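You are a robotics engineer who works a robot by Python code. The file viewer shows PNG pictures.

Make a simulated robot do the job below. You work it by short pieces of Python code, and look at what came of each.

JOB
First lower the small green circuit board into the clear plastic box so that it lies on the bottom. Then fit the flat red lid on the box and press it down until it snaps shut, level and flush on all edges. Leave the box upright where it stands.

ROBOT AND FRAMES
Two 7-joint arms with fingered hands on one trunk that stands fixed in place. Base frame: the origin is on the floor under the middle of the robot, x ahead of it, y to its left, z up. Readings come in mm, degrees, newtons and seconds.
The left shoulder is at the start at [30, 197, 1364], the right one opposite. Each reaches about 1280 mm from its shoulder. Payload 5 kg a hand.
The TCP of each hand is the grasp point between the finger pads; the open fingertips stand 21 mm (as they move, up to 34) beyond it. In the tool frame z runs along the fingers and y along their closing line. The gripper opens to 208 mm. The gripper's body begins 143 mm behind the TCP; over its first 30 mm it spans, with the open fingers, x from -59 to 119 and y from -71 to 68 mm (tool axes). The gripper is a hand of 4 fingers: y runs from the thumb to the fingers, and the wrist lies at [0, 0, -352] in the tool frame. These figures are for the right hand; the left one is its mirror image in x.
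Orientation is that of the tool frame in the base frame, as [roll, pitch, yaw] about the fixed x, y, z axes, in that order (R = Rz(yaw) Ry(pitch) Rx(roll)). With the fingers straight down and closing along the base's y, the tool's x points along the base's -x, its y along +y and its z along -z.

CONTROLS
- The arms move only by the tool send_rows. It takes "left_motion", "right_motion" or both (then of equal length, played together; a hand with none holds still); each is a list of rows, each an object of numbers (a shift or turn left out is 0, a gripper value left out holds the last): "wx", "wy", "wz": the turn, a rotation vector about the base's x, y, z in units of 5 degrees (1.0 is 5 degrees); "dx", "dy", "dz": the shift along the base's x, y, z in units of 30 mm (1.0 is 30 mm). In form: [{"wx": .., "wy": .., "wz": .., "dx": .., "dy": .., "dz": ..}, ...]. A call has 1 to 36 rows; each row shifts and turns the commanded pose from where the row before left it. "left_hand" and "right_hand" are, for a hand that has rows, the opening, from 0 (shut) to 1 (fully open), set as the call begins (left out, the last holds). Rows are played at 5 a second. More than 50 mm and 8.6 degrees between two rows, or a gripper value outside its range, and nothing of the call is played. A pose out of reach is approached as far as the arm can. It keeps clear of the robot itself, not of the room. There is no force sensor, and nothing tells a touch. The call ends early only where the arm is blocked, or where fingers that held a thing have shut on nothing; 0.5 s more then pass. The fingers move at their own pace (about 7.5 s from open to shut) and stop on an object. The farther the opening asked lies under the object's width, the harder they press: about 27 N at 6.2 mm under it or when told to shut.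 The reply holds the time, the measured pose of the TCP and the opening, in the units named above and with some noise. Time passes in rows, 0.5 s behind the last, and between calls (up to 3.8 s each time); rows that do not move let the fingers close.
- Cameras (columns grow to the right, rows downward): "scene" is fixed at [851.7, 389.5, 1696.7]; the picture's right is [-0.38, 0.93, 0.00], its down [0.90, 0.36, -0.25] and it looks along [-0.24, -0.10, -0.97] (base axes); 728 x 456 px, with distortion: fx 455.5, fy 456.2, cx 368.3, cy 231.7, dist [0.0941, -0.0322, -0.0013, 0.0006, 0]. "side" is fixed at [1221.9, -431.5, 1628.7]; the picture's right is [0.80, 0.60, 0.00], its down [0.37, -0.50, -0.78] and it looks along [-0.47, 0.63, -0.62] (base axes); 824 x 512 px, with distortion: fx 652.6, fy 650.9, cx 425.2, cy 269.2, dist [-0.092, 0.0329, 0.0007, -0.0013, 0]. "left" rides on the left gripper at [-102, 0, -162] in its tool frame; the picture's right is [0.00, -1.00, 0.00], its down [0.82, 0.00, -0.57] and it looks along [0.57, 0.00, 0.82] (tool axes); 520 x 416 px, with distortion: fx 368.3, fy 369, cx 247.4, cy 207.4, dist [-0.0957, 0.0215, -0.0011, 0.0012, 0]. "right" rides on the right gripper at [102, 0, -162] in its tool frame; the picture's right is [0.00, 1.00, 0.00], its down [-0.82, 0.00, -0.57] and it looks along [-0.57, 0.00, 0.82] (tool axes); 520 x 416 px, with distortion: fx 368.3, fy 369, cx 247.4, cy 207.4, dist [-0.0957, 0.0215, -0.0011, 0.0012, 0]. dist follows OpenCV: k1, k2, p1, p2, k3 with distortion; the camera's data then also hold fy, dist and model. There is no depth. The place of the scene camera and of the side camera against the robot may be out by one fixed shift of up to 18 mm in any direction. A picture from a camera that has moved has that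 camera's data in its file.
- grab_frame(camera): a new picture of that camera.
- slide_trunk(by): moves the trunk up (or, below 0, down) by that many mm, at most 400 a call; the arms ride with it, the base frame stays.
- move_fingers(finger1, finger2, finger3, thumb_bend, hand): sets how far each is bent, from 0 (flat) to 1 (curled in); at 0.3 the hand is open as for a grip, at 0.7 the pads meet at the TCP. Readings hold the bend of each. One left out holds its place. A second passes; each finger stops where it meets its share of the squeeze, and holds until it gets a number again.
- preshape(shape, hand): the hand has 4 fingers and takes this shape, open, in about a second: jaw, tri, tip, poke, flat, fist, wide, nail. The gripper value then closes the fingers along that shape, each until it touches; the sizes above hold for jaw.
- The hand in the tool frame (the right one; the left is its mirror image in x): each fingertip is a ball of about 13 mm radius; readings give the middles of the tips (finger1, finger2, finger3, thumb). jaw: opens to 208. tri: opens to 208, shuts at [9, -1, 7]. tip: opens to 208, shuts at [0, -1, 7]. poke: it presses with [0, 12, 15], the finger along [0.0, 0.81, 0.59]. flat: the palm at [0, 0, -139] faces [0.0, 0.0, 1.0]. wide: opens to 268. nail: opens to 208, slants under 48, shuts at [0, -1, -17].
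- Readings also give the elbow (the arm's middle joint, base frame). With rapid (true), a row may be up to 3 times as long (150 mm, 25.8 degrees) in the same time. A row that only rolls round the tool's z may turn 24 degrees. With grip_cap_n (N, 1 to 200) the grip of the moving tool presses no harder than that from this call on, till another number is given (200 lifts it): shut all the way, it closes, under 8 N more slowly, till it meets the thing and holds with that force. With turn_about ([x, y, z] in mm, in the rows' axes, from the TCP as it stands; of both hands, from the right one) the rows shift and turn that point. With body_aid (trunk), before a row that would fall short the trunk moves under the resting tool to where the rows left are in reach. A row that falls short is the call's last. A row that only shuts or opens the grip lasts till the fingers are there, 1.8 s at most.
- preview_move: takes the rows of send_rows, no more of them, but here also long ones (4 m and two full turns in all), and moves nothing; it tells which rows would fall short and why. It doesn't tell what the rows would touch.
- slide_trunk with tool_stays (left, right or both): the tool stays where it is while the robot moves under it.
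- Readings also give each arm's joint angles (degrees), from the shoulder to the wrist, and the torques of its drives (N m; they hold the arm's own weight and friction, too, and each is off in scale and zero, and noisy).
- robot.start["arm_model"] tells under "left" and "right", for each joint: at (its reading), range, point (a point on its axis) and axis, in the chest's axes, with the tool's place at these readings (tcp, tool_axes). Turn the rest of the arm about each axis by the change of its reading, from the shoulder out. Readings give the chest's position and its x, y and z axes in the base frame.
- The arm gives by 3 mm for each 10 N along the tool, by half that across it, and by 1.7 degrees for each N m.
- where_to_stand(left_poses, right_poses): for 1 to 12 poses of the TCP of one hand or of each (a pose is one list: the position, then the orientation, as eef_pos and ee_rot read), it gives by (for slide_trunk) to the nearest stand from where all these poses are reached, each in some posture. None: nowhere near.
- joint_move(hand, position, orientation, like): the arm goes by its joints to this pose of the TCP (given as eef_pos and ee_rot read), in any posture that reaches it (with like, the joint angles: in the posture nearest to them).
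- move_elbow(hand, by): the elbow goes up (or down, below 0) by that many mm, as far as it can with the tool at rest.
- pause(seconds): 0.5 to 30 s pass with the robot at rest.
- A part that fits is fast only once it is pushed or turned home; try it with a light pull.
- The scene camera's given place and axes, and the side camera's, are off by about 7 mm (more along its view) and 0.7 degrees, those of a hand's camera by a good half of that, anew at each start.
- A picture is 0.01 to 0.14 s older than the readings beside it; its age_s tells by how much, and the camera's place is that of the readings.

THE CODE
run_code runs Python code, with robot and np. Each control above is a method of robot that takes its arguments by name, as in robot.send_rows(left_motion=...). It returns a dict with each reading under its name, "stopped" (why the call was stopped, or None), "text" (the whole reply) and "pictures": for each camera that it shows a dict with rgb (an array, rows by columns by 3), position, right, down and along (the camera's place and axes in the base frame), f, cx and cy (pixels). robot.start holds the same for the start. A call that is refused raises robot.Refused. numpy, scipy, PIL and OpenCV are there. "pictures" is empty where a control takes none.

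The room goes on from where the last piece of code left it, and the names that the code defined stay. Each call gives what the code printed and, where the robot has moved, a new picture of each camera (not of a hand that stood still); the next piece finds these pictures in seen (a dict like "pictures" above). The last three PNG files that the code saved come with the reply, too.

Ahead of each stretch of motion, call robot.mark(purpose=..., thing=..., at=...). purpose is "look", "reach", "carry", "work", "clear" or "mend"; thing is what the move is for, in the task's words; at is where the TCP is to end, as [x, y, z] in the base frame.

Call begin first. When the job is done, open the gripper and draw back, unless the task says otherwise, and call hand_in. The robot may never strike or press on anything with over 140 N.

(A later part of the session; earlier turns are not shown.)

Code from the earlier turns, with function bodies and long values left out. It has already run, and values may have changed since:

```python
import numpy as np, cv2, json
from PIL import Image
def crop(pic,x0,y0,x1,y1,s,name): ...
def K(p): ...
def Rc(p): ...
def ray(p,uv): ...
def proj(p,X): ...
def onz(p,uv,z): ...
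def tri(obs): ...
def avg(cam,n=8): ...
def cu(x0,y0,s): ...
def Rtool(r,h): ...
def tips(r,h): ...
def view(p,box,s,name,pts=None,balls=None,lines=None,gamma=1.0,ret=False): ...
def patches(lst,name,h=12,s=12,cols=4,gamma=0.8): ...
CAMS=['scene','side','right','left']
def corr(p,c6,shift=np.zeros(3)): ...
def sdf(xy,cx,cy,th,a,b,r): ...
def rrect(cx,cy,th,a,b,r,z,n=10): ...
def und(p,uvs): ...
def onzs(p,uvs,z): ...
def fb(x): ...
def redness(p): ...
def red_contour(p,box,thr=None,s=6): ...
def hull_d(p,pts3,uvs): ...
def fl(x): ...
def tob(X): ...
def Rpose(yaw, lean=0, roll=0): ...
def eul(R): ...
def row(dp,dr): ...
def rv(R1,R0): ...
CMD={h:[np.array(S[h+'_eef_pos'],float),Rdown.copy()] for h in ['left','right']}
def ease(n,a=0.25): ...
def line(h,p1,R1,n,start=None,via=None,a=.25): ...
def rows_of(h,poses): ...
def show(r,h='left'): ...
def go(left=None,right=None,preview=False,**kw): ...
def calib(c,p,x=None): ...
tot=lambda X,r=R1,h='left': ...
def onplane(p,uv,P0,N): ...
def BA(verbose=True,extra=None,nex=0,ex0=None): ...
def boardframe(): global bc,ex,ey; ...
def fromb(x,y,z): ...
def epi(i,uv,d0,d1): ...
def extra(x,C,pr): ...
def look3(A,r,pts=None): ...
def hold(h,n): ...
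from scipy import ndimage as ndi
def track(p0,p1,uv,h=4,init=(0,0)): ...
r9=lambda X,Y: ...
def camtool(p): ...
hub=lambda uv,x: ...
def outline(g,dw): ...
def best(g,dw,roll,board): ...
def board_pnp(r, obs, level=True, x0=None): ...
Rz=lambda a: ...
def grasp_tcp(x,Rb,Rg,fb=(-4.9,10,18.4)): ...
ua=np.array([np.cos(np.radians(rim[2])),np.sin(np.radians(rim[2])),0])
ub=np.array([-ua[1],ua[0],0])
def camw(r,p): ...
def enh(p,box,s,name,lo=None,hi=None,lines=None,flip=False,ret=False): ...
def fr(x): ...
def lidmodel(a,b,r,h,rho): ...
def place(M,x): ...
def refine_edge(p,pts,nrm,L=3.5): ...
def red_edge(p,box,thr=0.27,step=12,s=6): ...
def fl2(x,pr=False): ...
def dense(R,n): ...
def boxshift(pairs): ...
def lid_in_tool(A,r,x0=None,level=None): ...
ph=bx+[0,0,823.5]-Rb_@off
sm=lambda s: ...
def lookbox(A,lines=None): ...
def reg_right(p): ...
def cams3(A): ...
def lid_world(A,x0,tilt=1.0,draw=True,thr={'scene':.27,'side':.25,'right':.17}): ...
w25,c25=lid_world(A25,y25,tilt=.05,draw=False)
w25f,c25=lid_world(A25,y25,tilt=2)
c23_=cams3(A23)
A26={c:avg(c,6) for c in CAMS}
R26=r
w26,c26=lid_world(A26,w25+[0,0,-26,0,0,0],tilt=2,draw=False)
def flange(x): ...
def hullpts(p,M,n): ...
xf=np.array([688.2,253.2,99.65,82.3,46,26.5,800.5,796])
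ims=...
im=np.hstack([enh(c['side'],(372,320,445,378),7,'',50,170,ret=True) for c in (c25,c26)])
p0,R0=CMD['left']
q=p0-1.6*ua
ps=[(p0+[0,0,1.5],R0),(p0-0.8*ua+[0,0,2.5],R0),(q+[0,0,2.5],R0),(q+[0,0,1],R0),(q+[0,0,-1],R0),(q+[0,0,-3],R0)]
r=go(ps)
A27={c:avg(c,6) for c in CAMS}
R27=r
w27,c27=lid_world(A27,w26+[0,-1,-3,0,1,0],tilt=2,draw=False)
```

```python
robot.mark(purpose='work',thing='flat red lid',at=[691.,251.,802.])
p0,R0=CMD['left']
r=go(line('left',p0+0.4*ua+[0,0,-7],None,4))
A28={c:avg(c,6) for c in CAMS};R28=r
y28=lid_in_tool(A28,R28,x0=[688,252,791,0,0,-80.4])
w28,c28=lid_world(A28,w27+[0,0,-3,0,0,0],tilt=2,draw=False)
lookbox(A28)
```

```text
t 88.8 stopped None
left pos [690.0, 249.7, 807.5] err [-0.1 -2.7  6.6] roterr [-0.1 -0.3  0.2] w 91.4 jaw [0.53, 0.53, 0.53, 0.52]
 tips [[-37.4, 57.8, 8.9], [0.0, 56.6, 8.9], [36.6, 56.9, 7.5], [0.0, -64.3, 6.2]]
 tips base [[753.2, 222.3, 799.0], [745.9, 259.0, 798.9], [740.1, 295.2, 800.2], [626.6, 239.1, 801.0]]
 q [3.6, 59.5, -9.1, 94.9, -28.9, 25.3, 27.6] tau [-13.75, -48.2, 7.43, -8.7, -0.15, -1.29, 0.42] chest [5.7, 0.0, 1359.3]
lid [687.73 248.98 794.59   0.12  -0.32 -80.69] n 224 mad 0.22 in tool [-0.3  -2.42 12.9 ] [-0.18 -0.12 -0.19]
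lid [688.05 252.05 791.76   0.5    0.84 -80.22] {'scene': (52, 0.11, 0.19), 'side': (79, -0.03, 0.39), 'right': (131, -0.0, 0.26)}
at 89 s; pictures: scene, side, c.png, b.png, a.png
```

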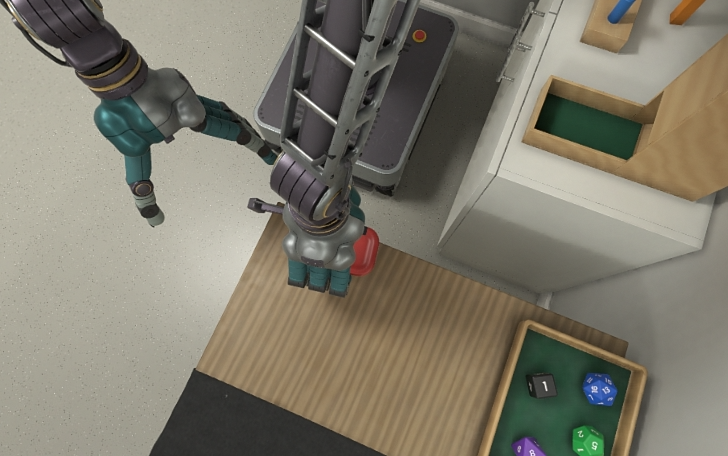

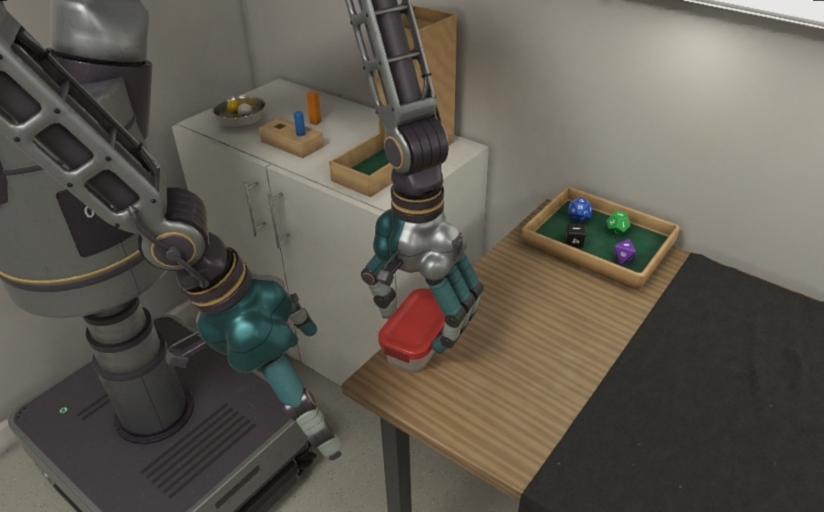

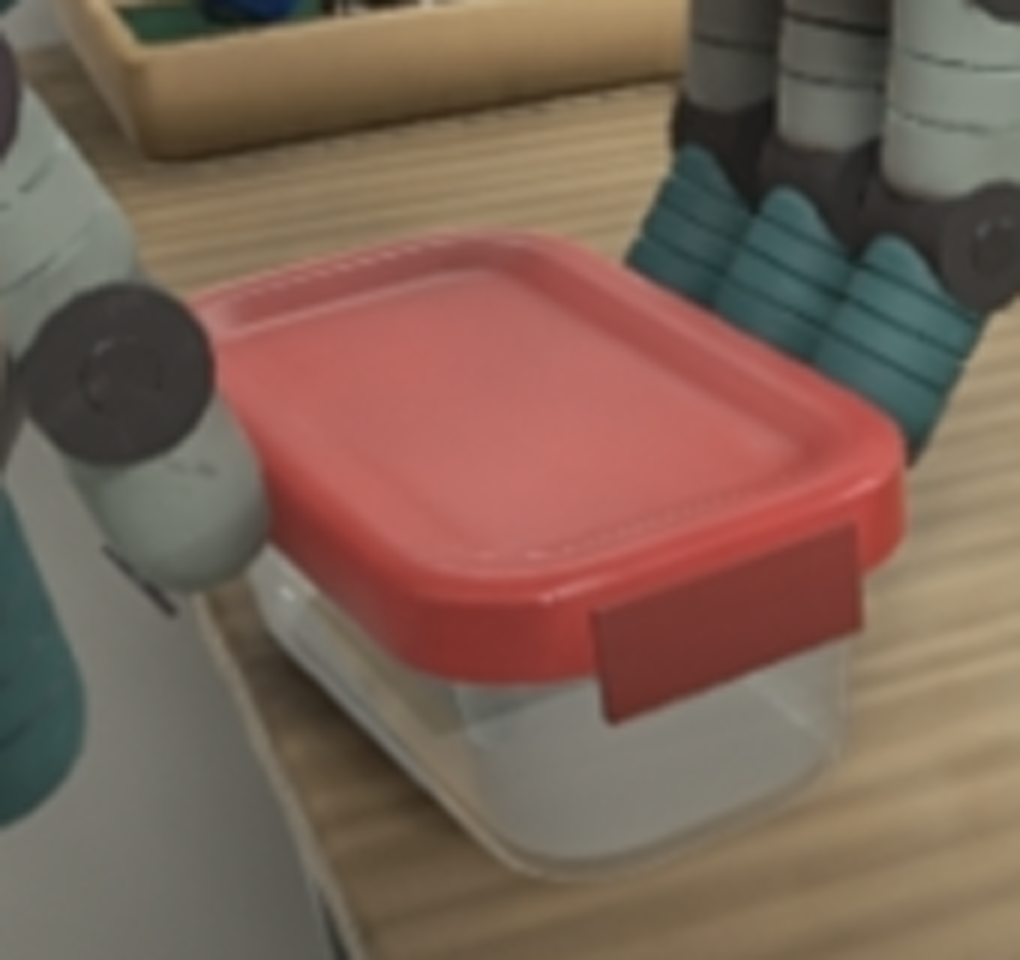

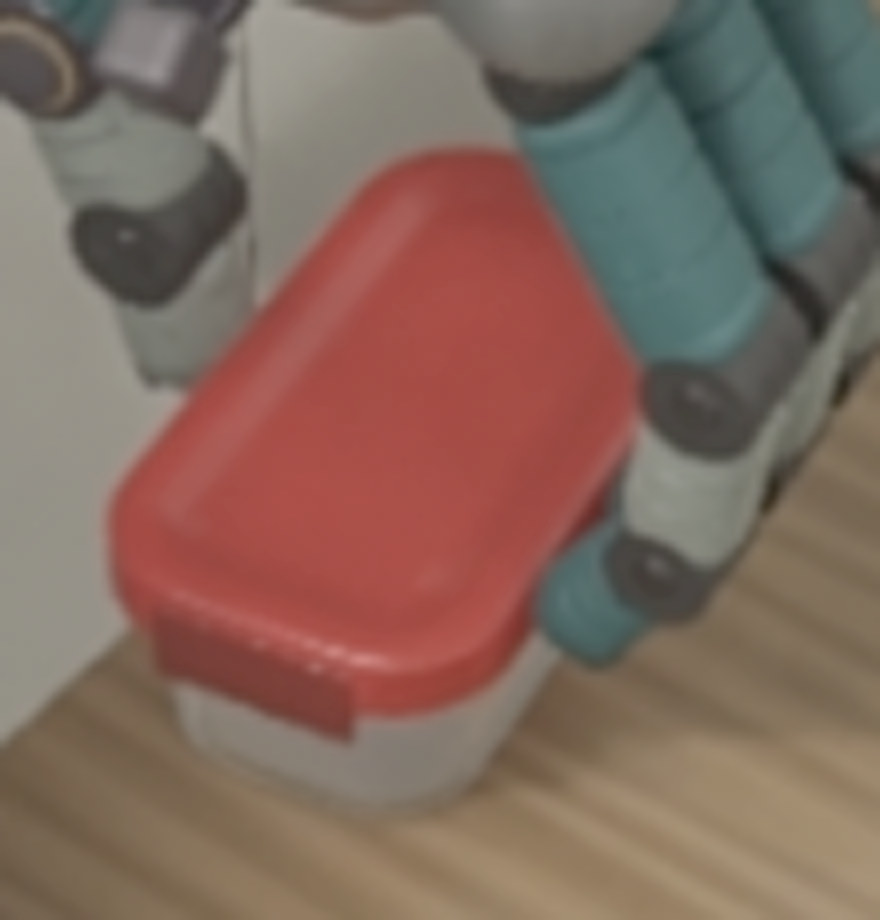

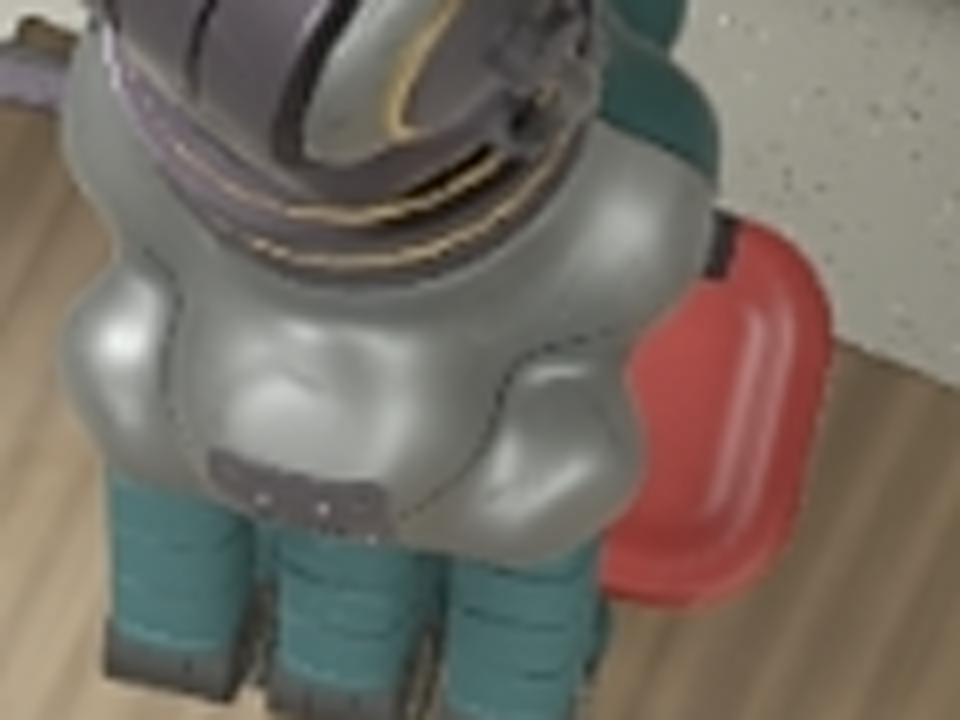

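```python
p0,R0=CMD['left']
ps=hold('left',2)+line('left',p0+[0,0,-7],None,4)
r=go(ps,left_hand=0.0,grip_cap_n=60)
A29={c:avg(c,6) for c in CAMS};R29=r
y29=lid_in_tool(A29,R29,x0=[688,252,791,0,0,-80.4])
w29,c29=lid_world(A29,w28+[0,0,-1,0,0,0],tilt=2,draw=False)
lookbox(A29)
```

```text
t 90.2 stopped None
left pos [691.9, 252.0, 806.7] err [ 1.8 -0.4 12.8] roterr [-0.1 -0.3  0.2] w 91.5 jaw [0.54, 0.54, 0.54, 0.51]
 tips [[-36.5, 57.2, 7.7], [0.3, 56.2, 8.3], [36.5, 55.9, 8.1], [0.0, -64.3, 6.2]]
 tips base [[754.4, 225.4, 799.4], [747.3, 261.6, 798.7], [741.1, 297.2, 798.8], [628.5, 241.4, 800.2]]
 q [3.8, 59.8, -9.0, 94.5, -28.8, 25.5, 27.4] tau [-10.85, -38.37, 5.56, -7.45, -0.17, -1.37, 0.33] chest [5.2, 1.0, 1361.4]
lid [689.23 251.19 794.75   0.16  -0.31 -80.66] n 225 mad 0.2 in tool [-0.32 -2.83 11.94] [-0.14 -0.11 -0.16]
lid [688.72 252.05 791.75   0.58   0.78 -80.13] {'scene': (51, 0.12, 0.13), 'side': (78, 0.0, 0.42), 'right': (132, -0.01, 0.28)}
at 90 s; pictures: scene, side, c.png, b.png, a.png
```

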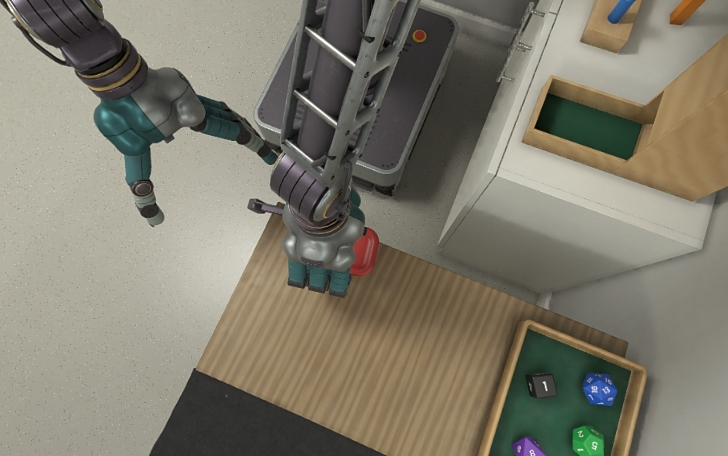

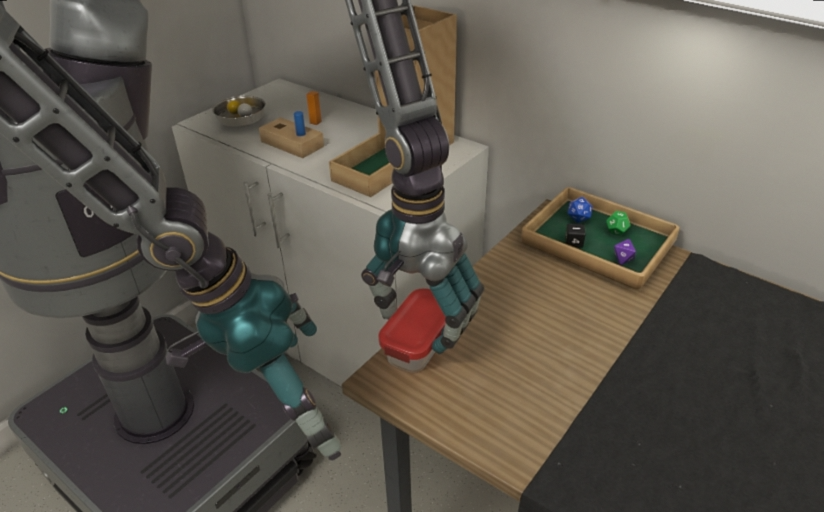

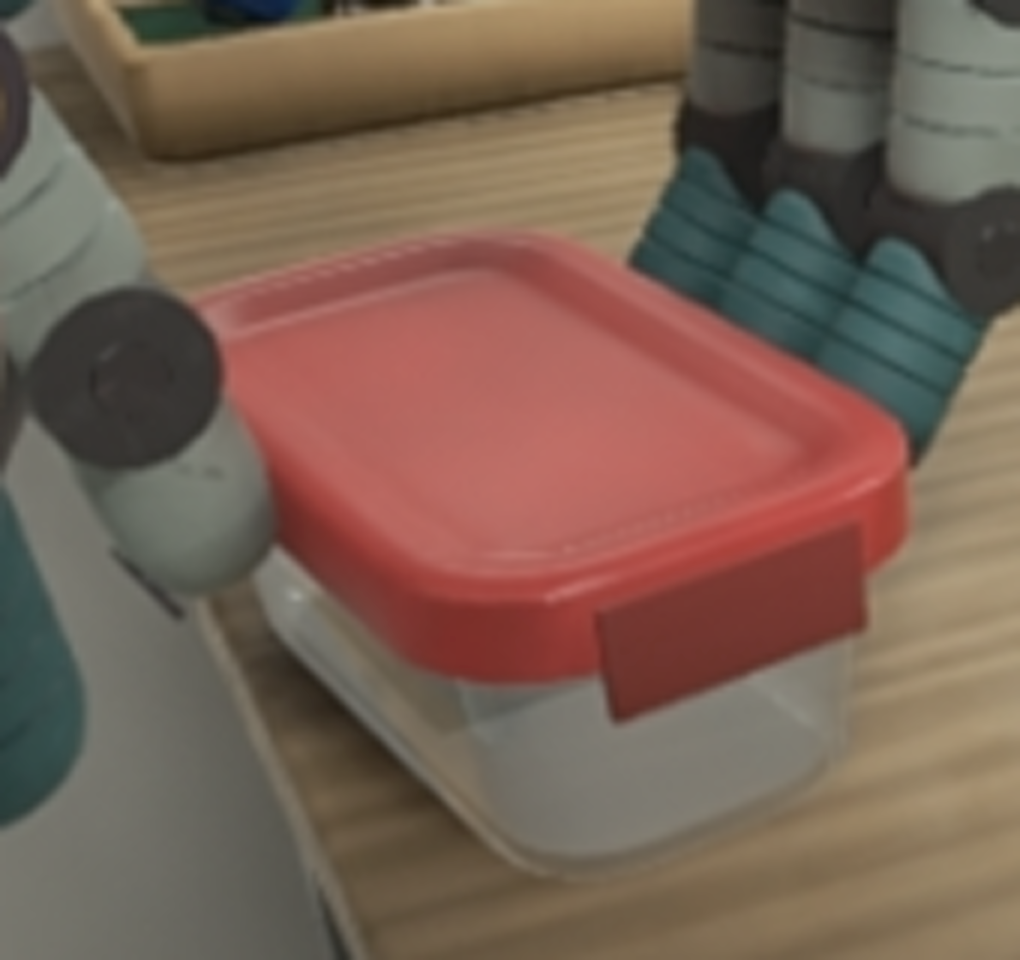

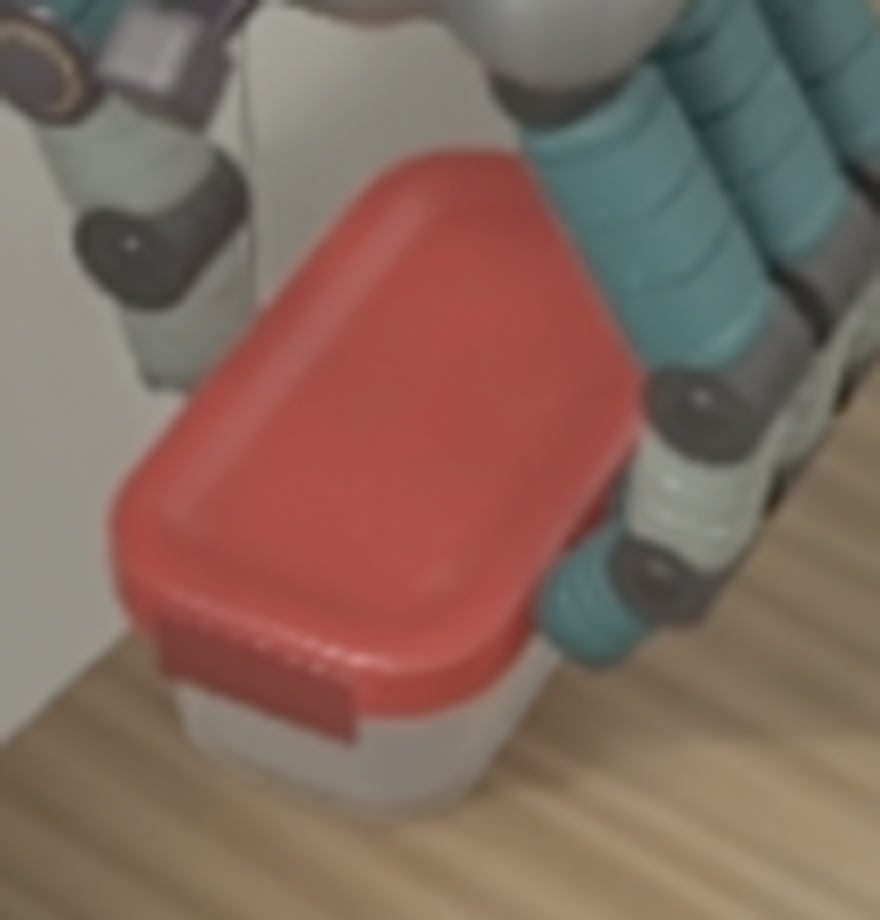

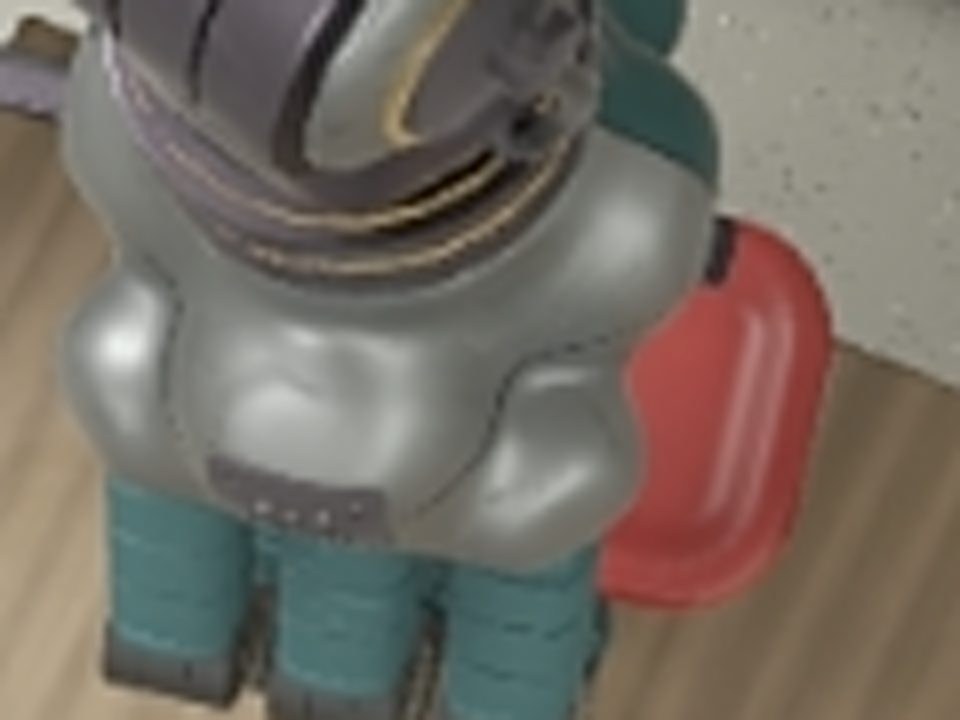

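```python
robot.mark(purpose='work',thing='flat red lid',at=[691.,251.,812.])
p0,R0=CMD['left'];PRESS=p0.copy()
r=go(line('left',p0+[0,0,17],None,6))
A30={c:avg(c,6) for c in CAMS};R30=r
y30=lid_in_tool(A30,R30,x0=[688,252,797,0,0,-80.4])
w30,c30=lid_world(A30,w29+[0,0,5,0,0,0],tilt=2,draw=False)
lookbox(A30)
im=np.hstack([enh(c['right'],(275,185,410,310),4,'',50,200,flip=True,ret=True) for c in (c29,c30)]);Image.fromarray(im).save('a.png')
print([track(A29['right'],A30['right'],u,h=7).round(2) for u in [(340,200),(297,217),(385,240),(300,128),(287,340)]])
```

```text
t 91.7 stopped None
left pos [689.4, 251.4, 813.7] err [-0.7 -1.   2.8] roterr [-0.1 -0.1  0.3] w 91.6 jaw [0.53, 0.53, 0.53, 0.52]
 tips [[-36.5, 57.2, 7.7], [0.3, 56.2, 8.3], [36.5, 55.9, 8.1], [0.0, -64.3, 6.2]]
 tips base [[751.9, 224.9, 806.2], [744.8, 261.1, 805.5], [738.4, 296.7, 805.6], [626.0, 240.7, 807.4]]
 q [3.6, 58.8, -9.0, 95.3, -28.6, 25.8, 27.3] tau [-15.47, -54.08, 8.61, -10.25, -0.05, -0.53, 0.41] chest [7.3, -0.2, 1360.4]
lid [686.81 250.61 800.62  -0.05  -0.22 -80.55] n 224 mad 0.21 in tool [-0.32 -2.71 13.08] [-0.15 -0.12 -0.15]
lid [687.07 252.6  796.92   0.39   0.7  -80.3 ] {'scene': (52, 0.09, 0.18), 'side': (80, -0.05, 0.37), 'right': (136, 0.0, 0.31)}
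[array([2.3, 0.1]), array([ 2.3, -0.7]), array([2.4, 3.5]), array([ 0.2, -0.3]), array([2.1, 5.9])]
at 92 s; pictures: scene, left, side, c.png, b.png, a.png
```

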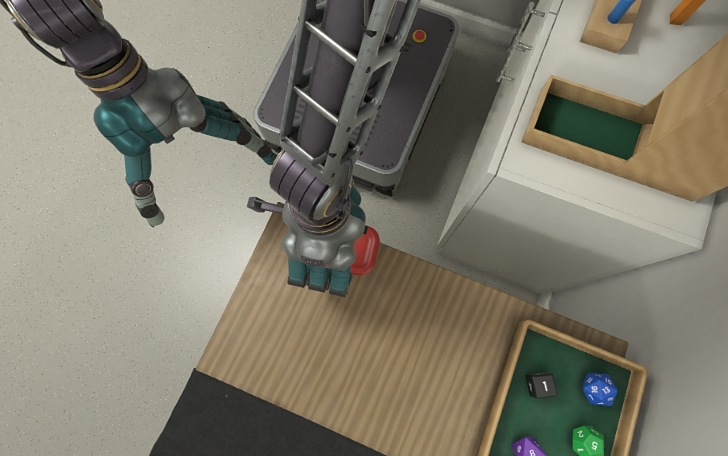

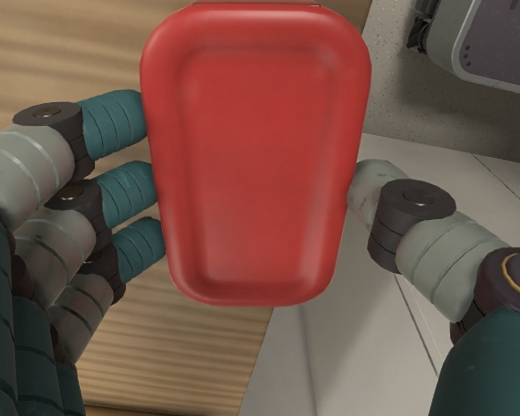

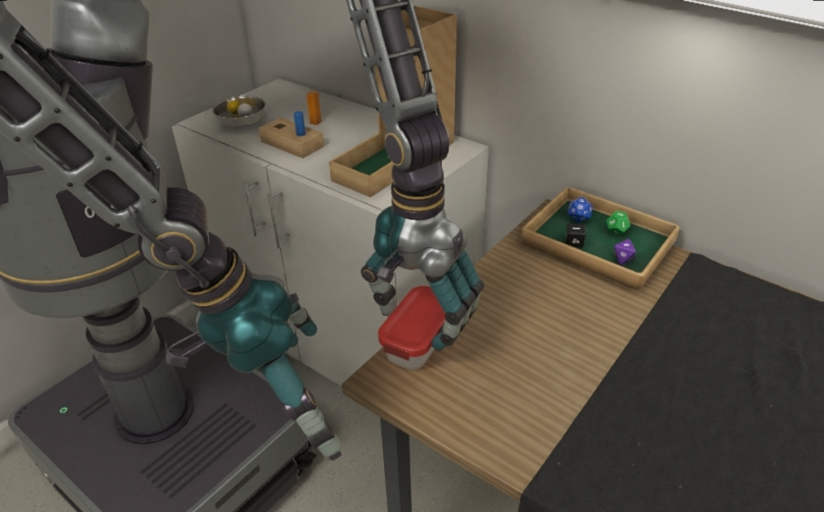

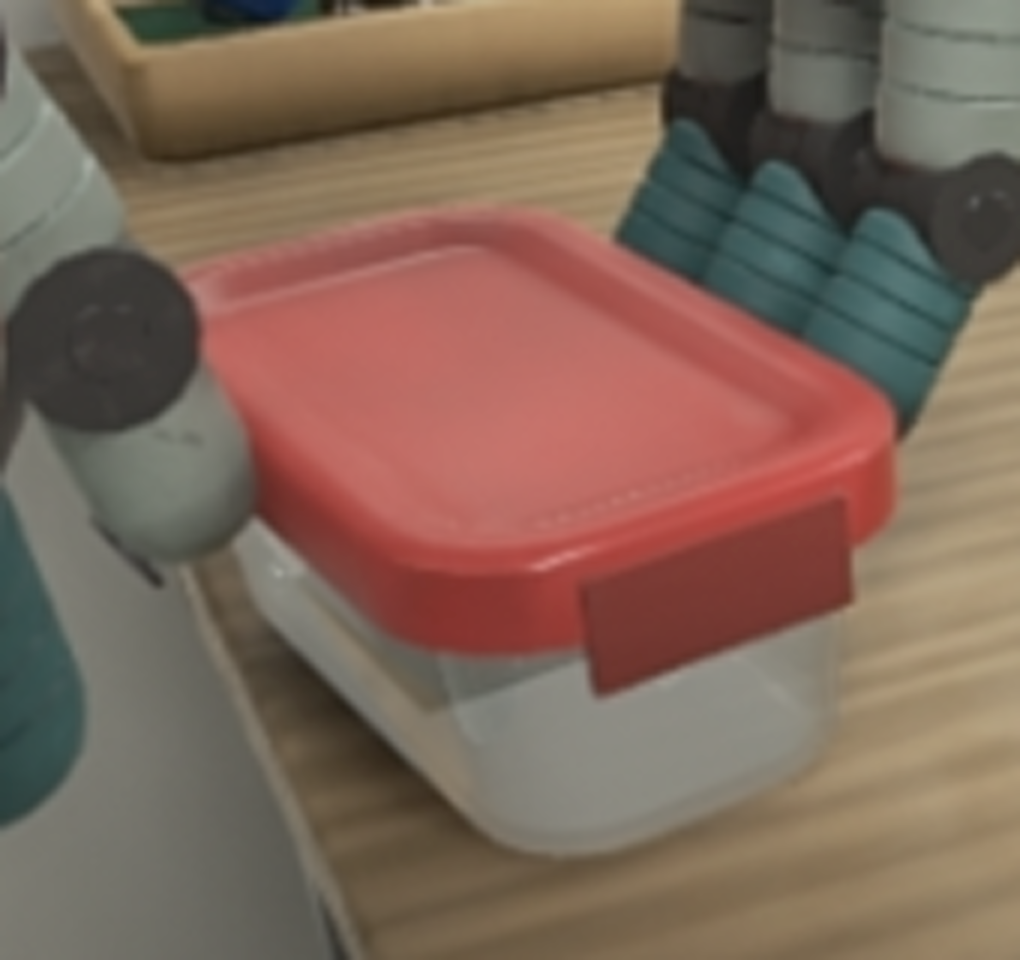

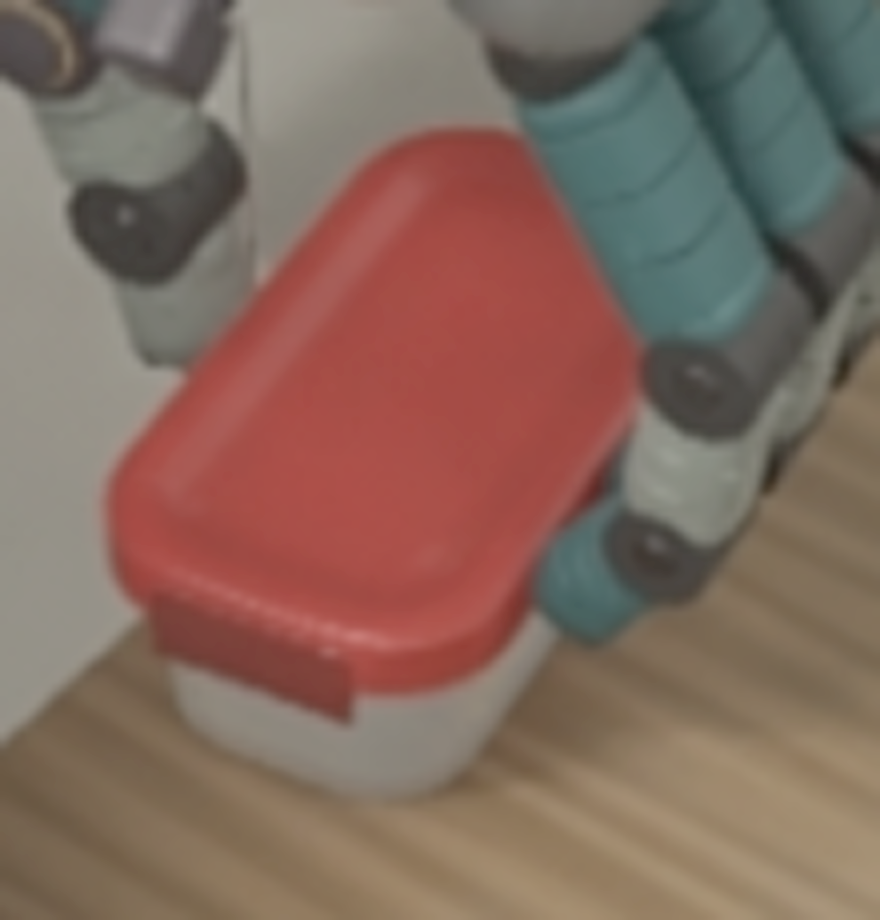

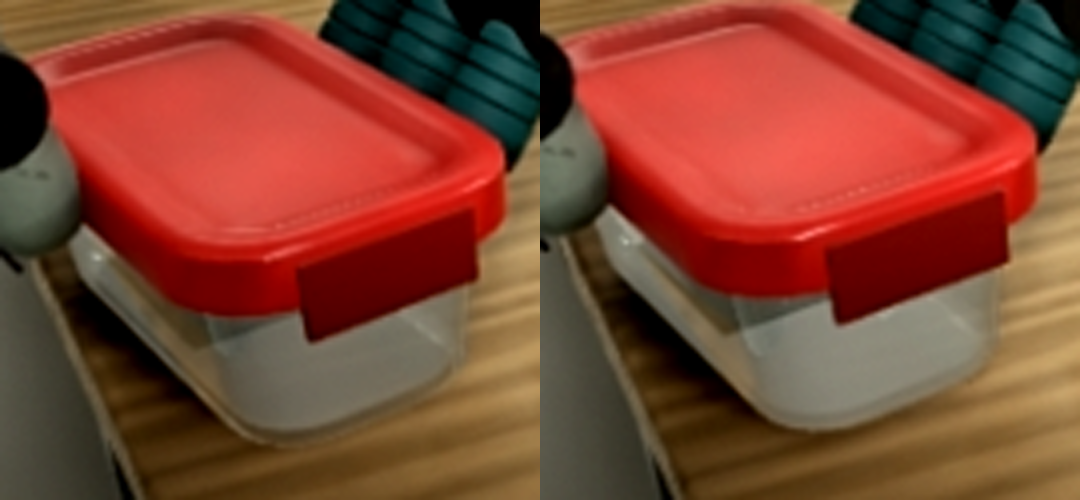

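```python
r=go(hold('left',3),left_hand=0.0,grip_cap_n=5)
A31={c:avg(c,6) for c in CAMS};R31=r
w31,c31=lid_world(A31,w30,tilt=2,draw=False)
y31=lid_in_tool(A31,R31,x0=[688,252,797,0,0,-80.4])
im=np.hstack([enh(c['right'],(275,185,410,310),4,'',50,200,flip=True,ret=True) for c in (c30,c31)]);Image.fromarray(im).save('a.png')
print([track(A30['right'],A31['right'],u,h=4).round(2) for u in [(340,202),(388,249),(334,229),(300,128)]])
print([track(A29['right'],A30['right'],u,h=3,init=(2,4)).round(2) for u in [(386,245),(332,224),(290,240)]])
```

```text
t 92.8 stopped None
left pos [689.4, 251.4, 813.2] err [-0.7 -1.   2.3] roterr [-0.1 -0.   0.3] w 93.1 jaw [0.53, 0.53, 0.53, 0.51]
 tips [[-37.3, 56.8, 9.2], [-0.1, 56.5, 9.1], [36.8, 57.1, 7.8], [0.7, -64.3, 6.4]]
 tips base [[751.6, 224.1, 804.1], [745.1, 260.7, 804.1], [739.6, 297.2, 805.3], [625.9, 241.4, 806.8]]
 q [3.6, 58.9, -9.0, 95.2, -28.6, 25.8, 27.3] tau [-14.82, -56.06, 8.34, -10.08, -0.24, -0.5, 0.48] chest [7.4, -0.2, 1360.4]
lid [687.11 252.56 795.97   0.19   0.86 -80.28] {'scene': (52, 0.1, 0.17), 'side': (80, -0.08, 0.43), 'right': (132, -0.01, 0.36)}
lid [686.85 250.63 799.55  -0.17  -0.26 -80.56] n 223 mad 0.2 in tool [-0.31 -2.64 13.65] [-0.17 -0.16 -0.16]
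[array([ 1.4, -0.6]), array([-0.4, -0.7]), array([-0.2, -0.6]), array([-1.7,  0.8])]
[array([2.7, 3.8]), array([3. , 4.4]), array([2.3, 4.3])]
at 93 s; pictures: scene, side, a.png
```

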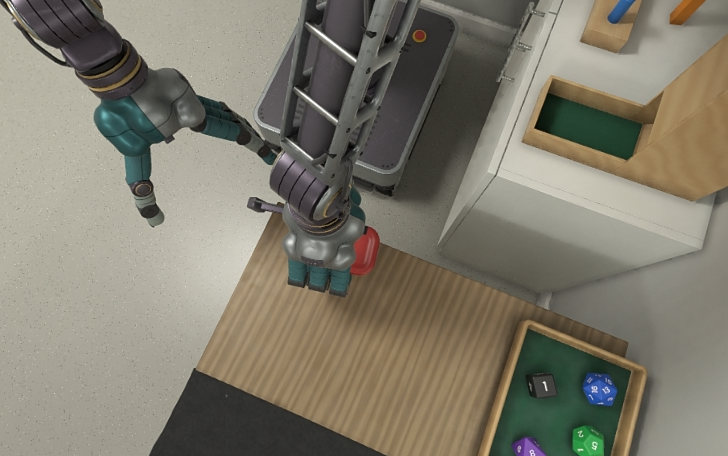

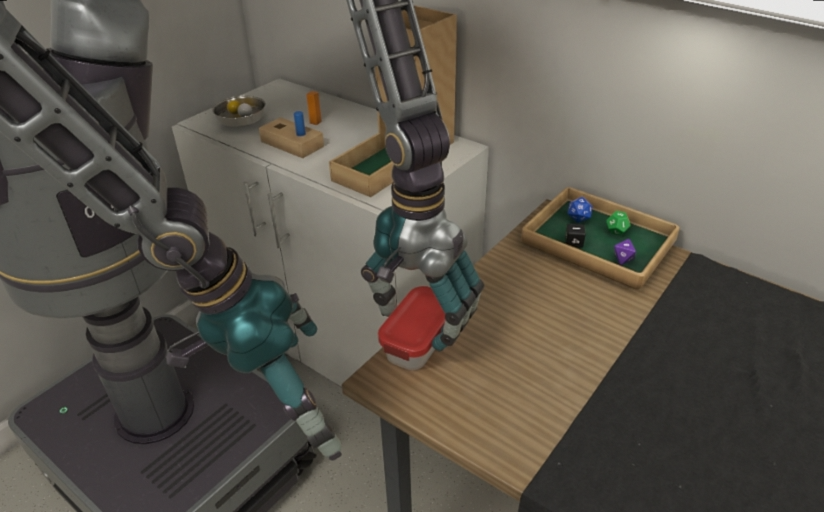

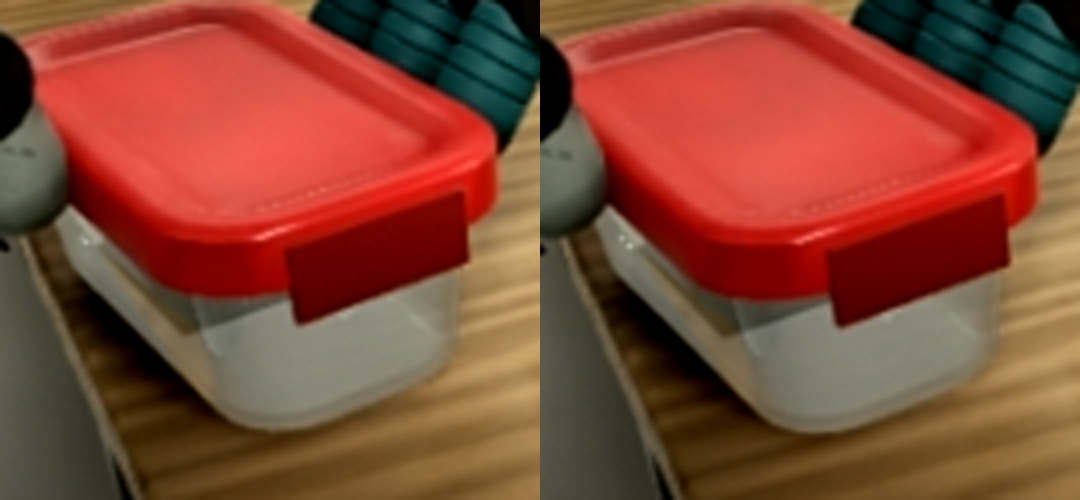

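```python
robot.mark(purpose='work',thing='flat red lid',at=[691.,251.,808.])
r=go(line('left',CMD['left'][0]+[0.7,0,-5.2],None,3))
p0,R0=CMD['left'];pe=p0+[20,90,170]
robot.mark(purpose='clear',thing='flat red lid',at=[float(v) for v in pe])
ps=hold('left',4)+line('left',pe,None,12,via=[p0+[0,0,110]])
r=go(ps,left_hand=1.0,grip_cap_n=200)
A32={c:avg(c,6) for c in CAMS};R32=r
w32,c32=lid_world(A32,w29,tilt=2,draw=False)
lookbox(A32)
view(A32['left'],(100,0,420,260),3,'a.png')
```

```text
t 94.1 stopped None
left pos [692.2, 252.0, 808.0] err [ 1.4 -0.4  2.3] roterr [ 0.  -0.1  0.3] w 93.5 jaw [0.53, 0.53, 0.53, 0.51]
 tips [[-37.3, 57.2, 8.3], [-0.1, 56.5, 9.1], [36.5, 56.8, 8.7], [0.7, -64.3, 6.4]]
 tips base [[754.8, 224.8, 799.8], [747.9, 261.3, 799.0], [742.1, 297.5, 799.4], [628.7, 242.0, 801.5]]
 q [3.6, 59.4, -9.1, 94.8, -28.6, 25.7, 27.3] tau [-14.33, -53.92, 7.23, -9.81, -0.22, -0.73, 0.33] chest [7.2, -0.2, 1360.5]
t 99.5 stopped None
left pos [711.6, 343.5, 977.3] err [0.8 1.1 1.6] roterr [-0.3  0.   0.4] w 208.2 jaw [0.3, 0.3, 0.3, 0.3]
 tips [[-37.1, 117.2, 9.1], [-1.0, 117.4, 8.9], [37.3, 117.2, 9.1], [0.3, -118.3, 6.8]]
 tips base [[833.4, 326.6, 968.2], [827.5, 362.2, 968.2], [820.8, 400.0, 967.8], [594.9, 323.8, 970.7]]
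 q [9.7, 43.3, -3.7, 94.0, -26.0, 41.1, 16.8] tau [-14.28, -52.54, 10.69, -12.16, -0.24, -0.48, 0.4] chest [6.1, 0.2, 1360.6]
lid [688.04 252.76 791.77   0.45   0.85 -80.39] {'scene': (53, -0.16, 0.42), 'side': (135, -0.02, 0.34), 'right': (185, -0.07, 0.26)}
at 100 s; pictures: scene, left, side, c.png, b.png, a.png
```

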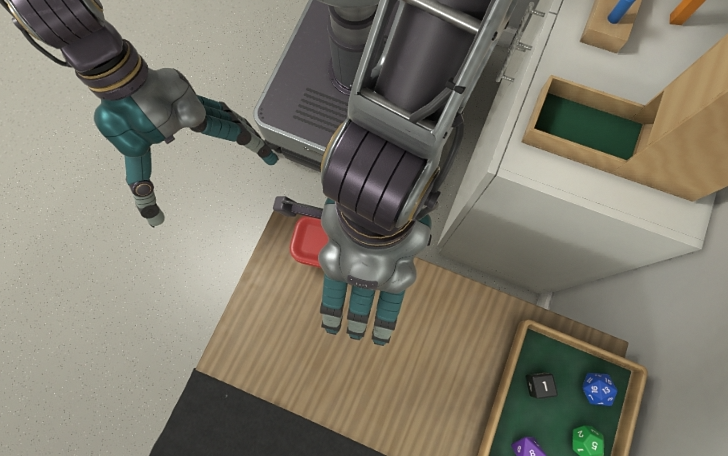

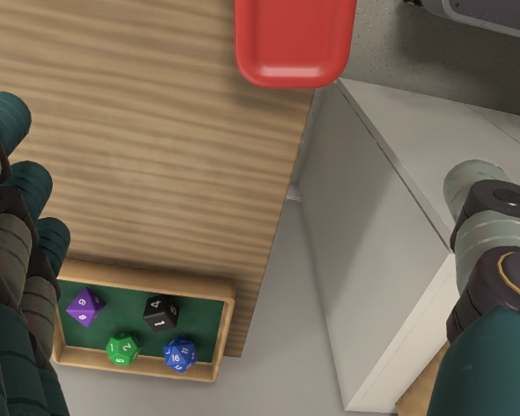

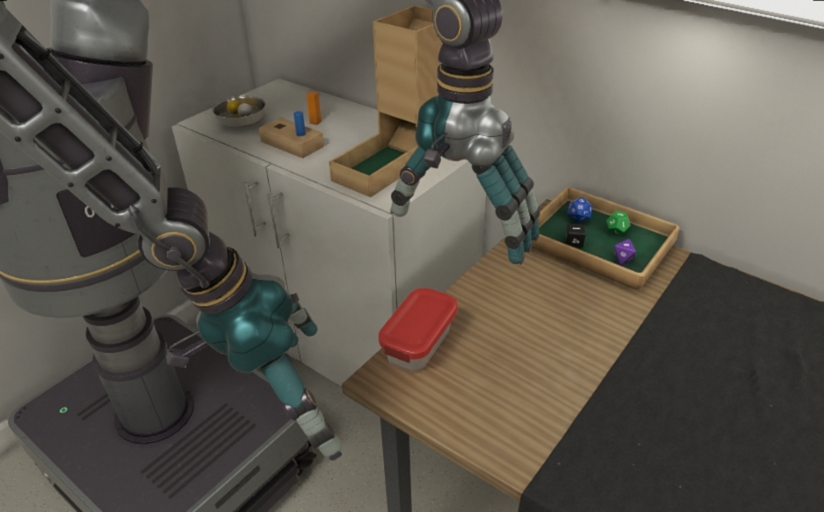

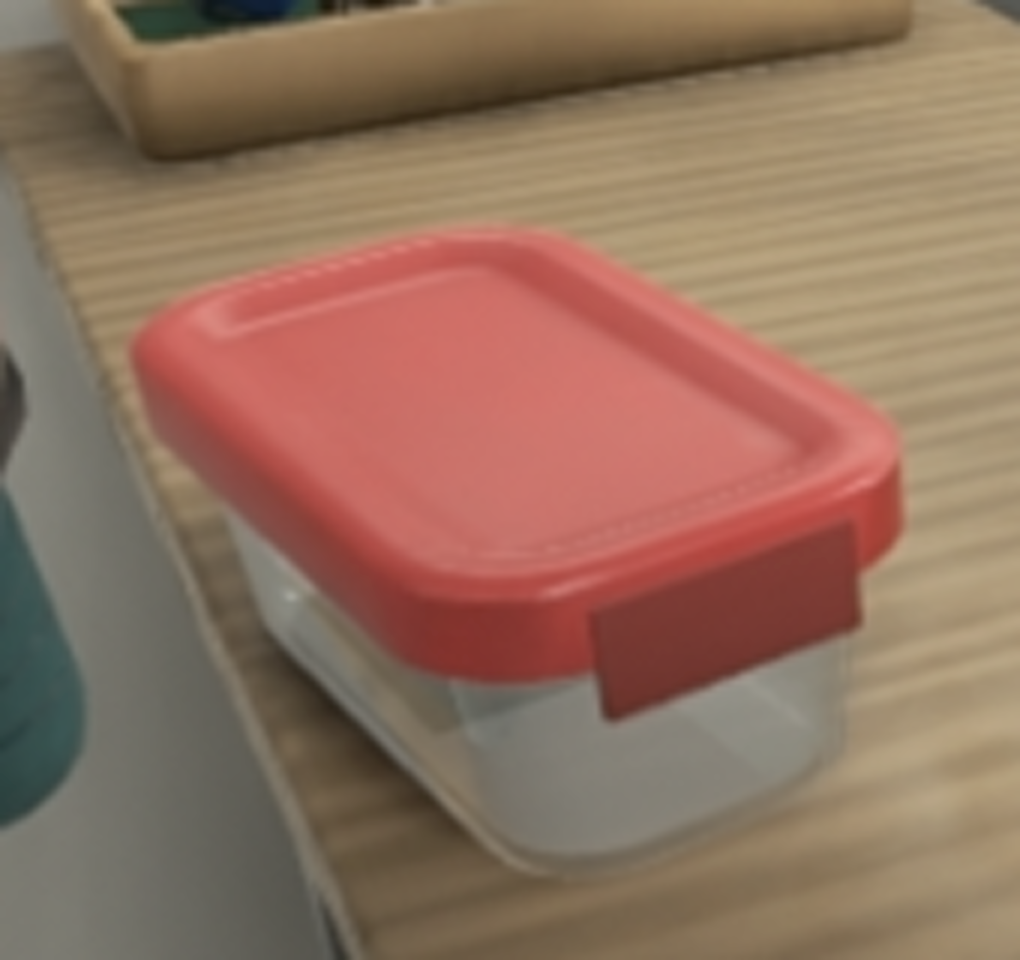

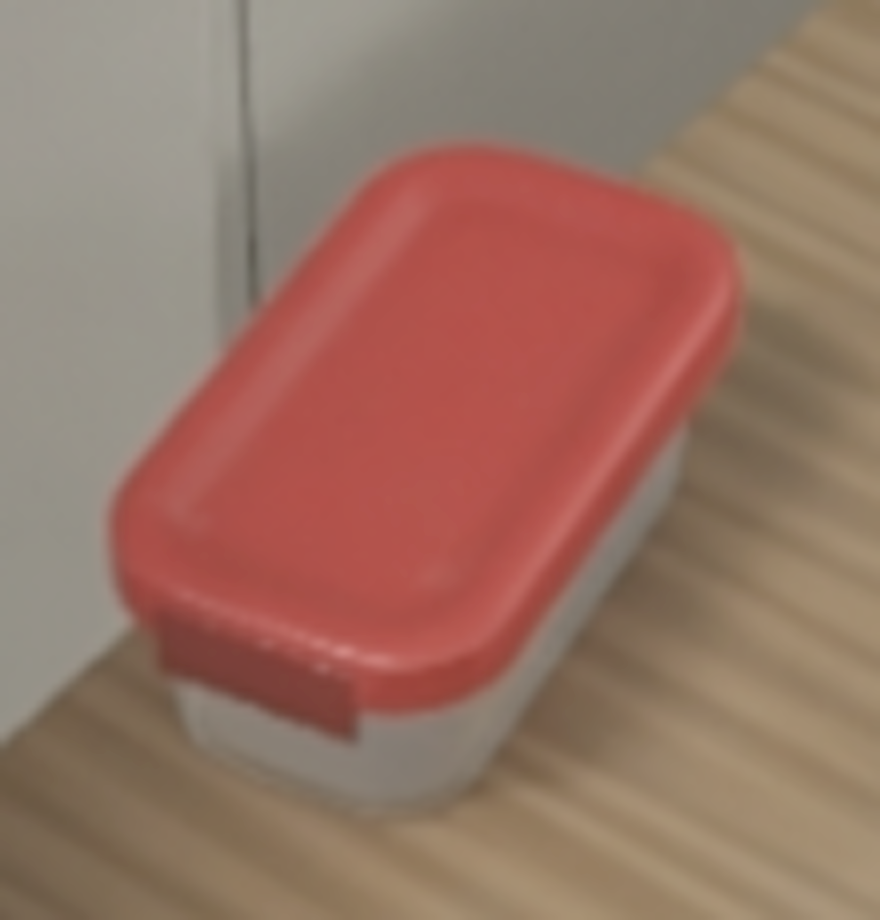

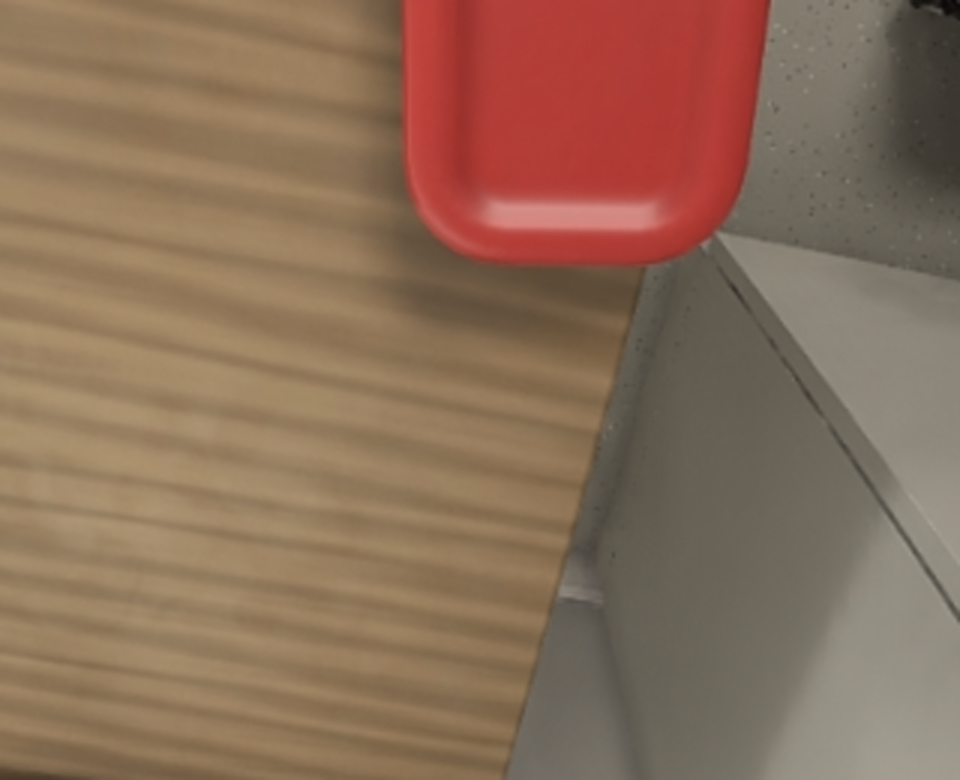

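Request:
hand_in()

```text
Handed in.
```

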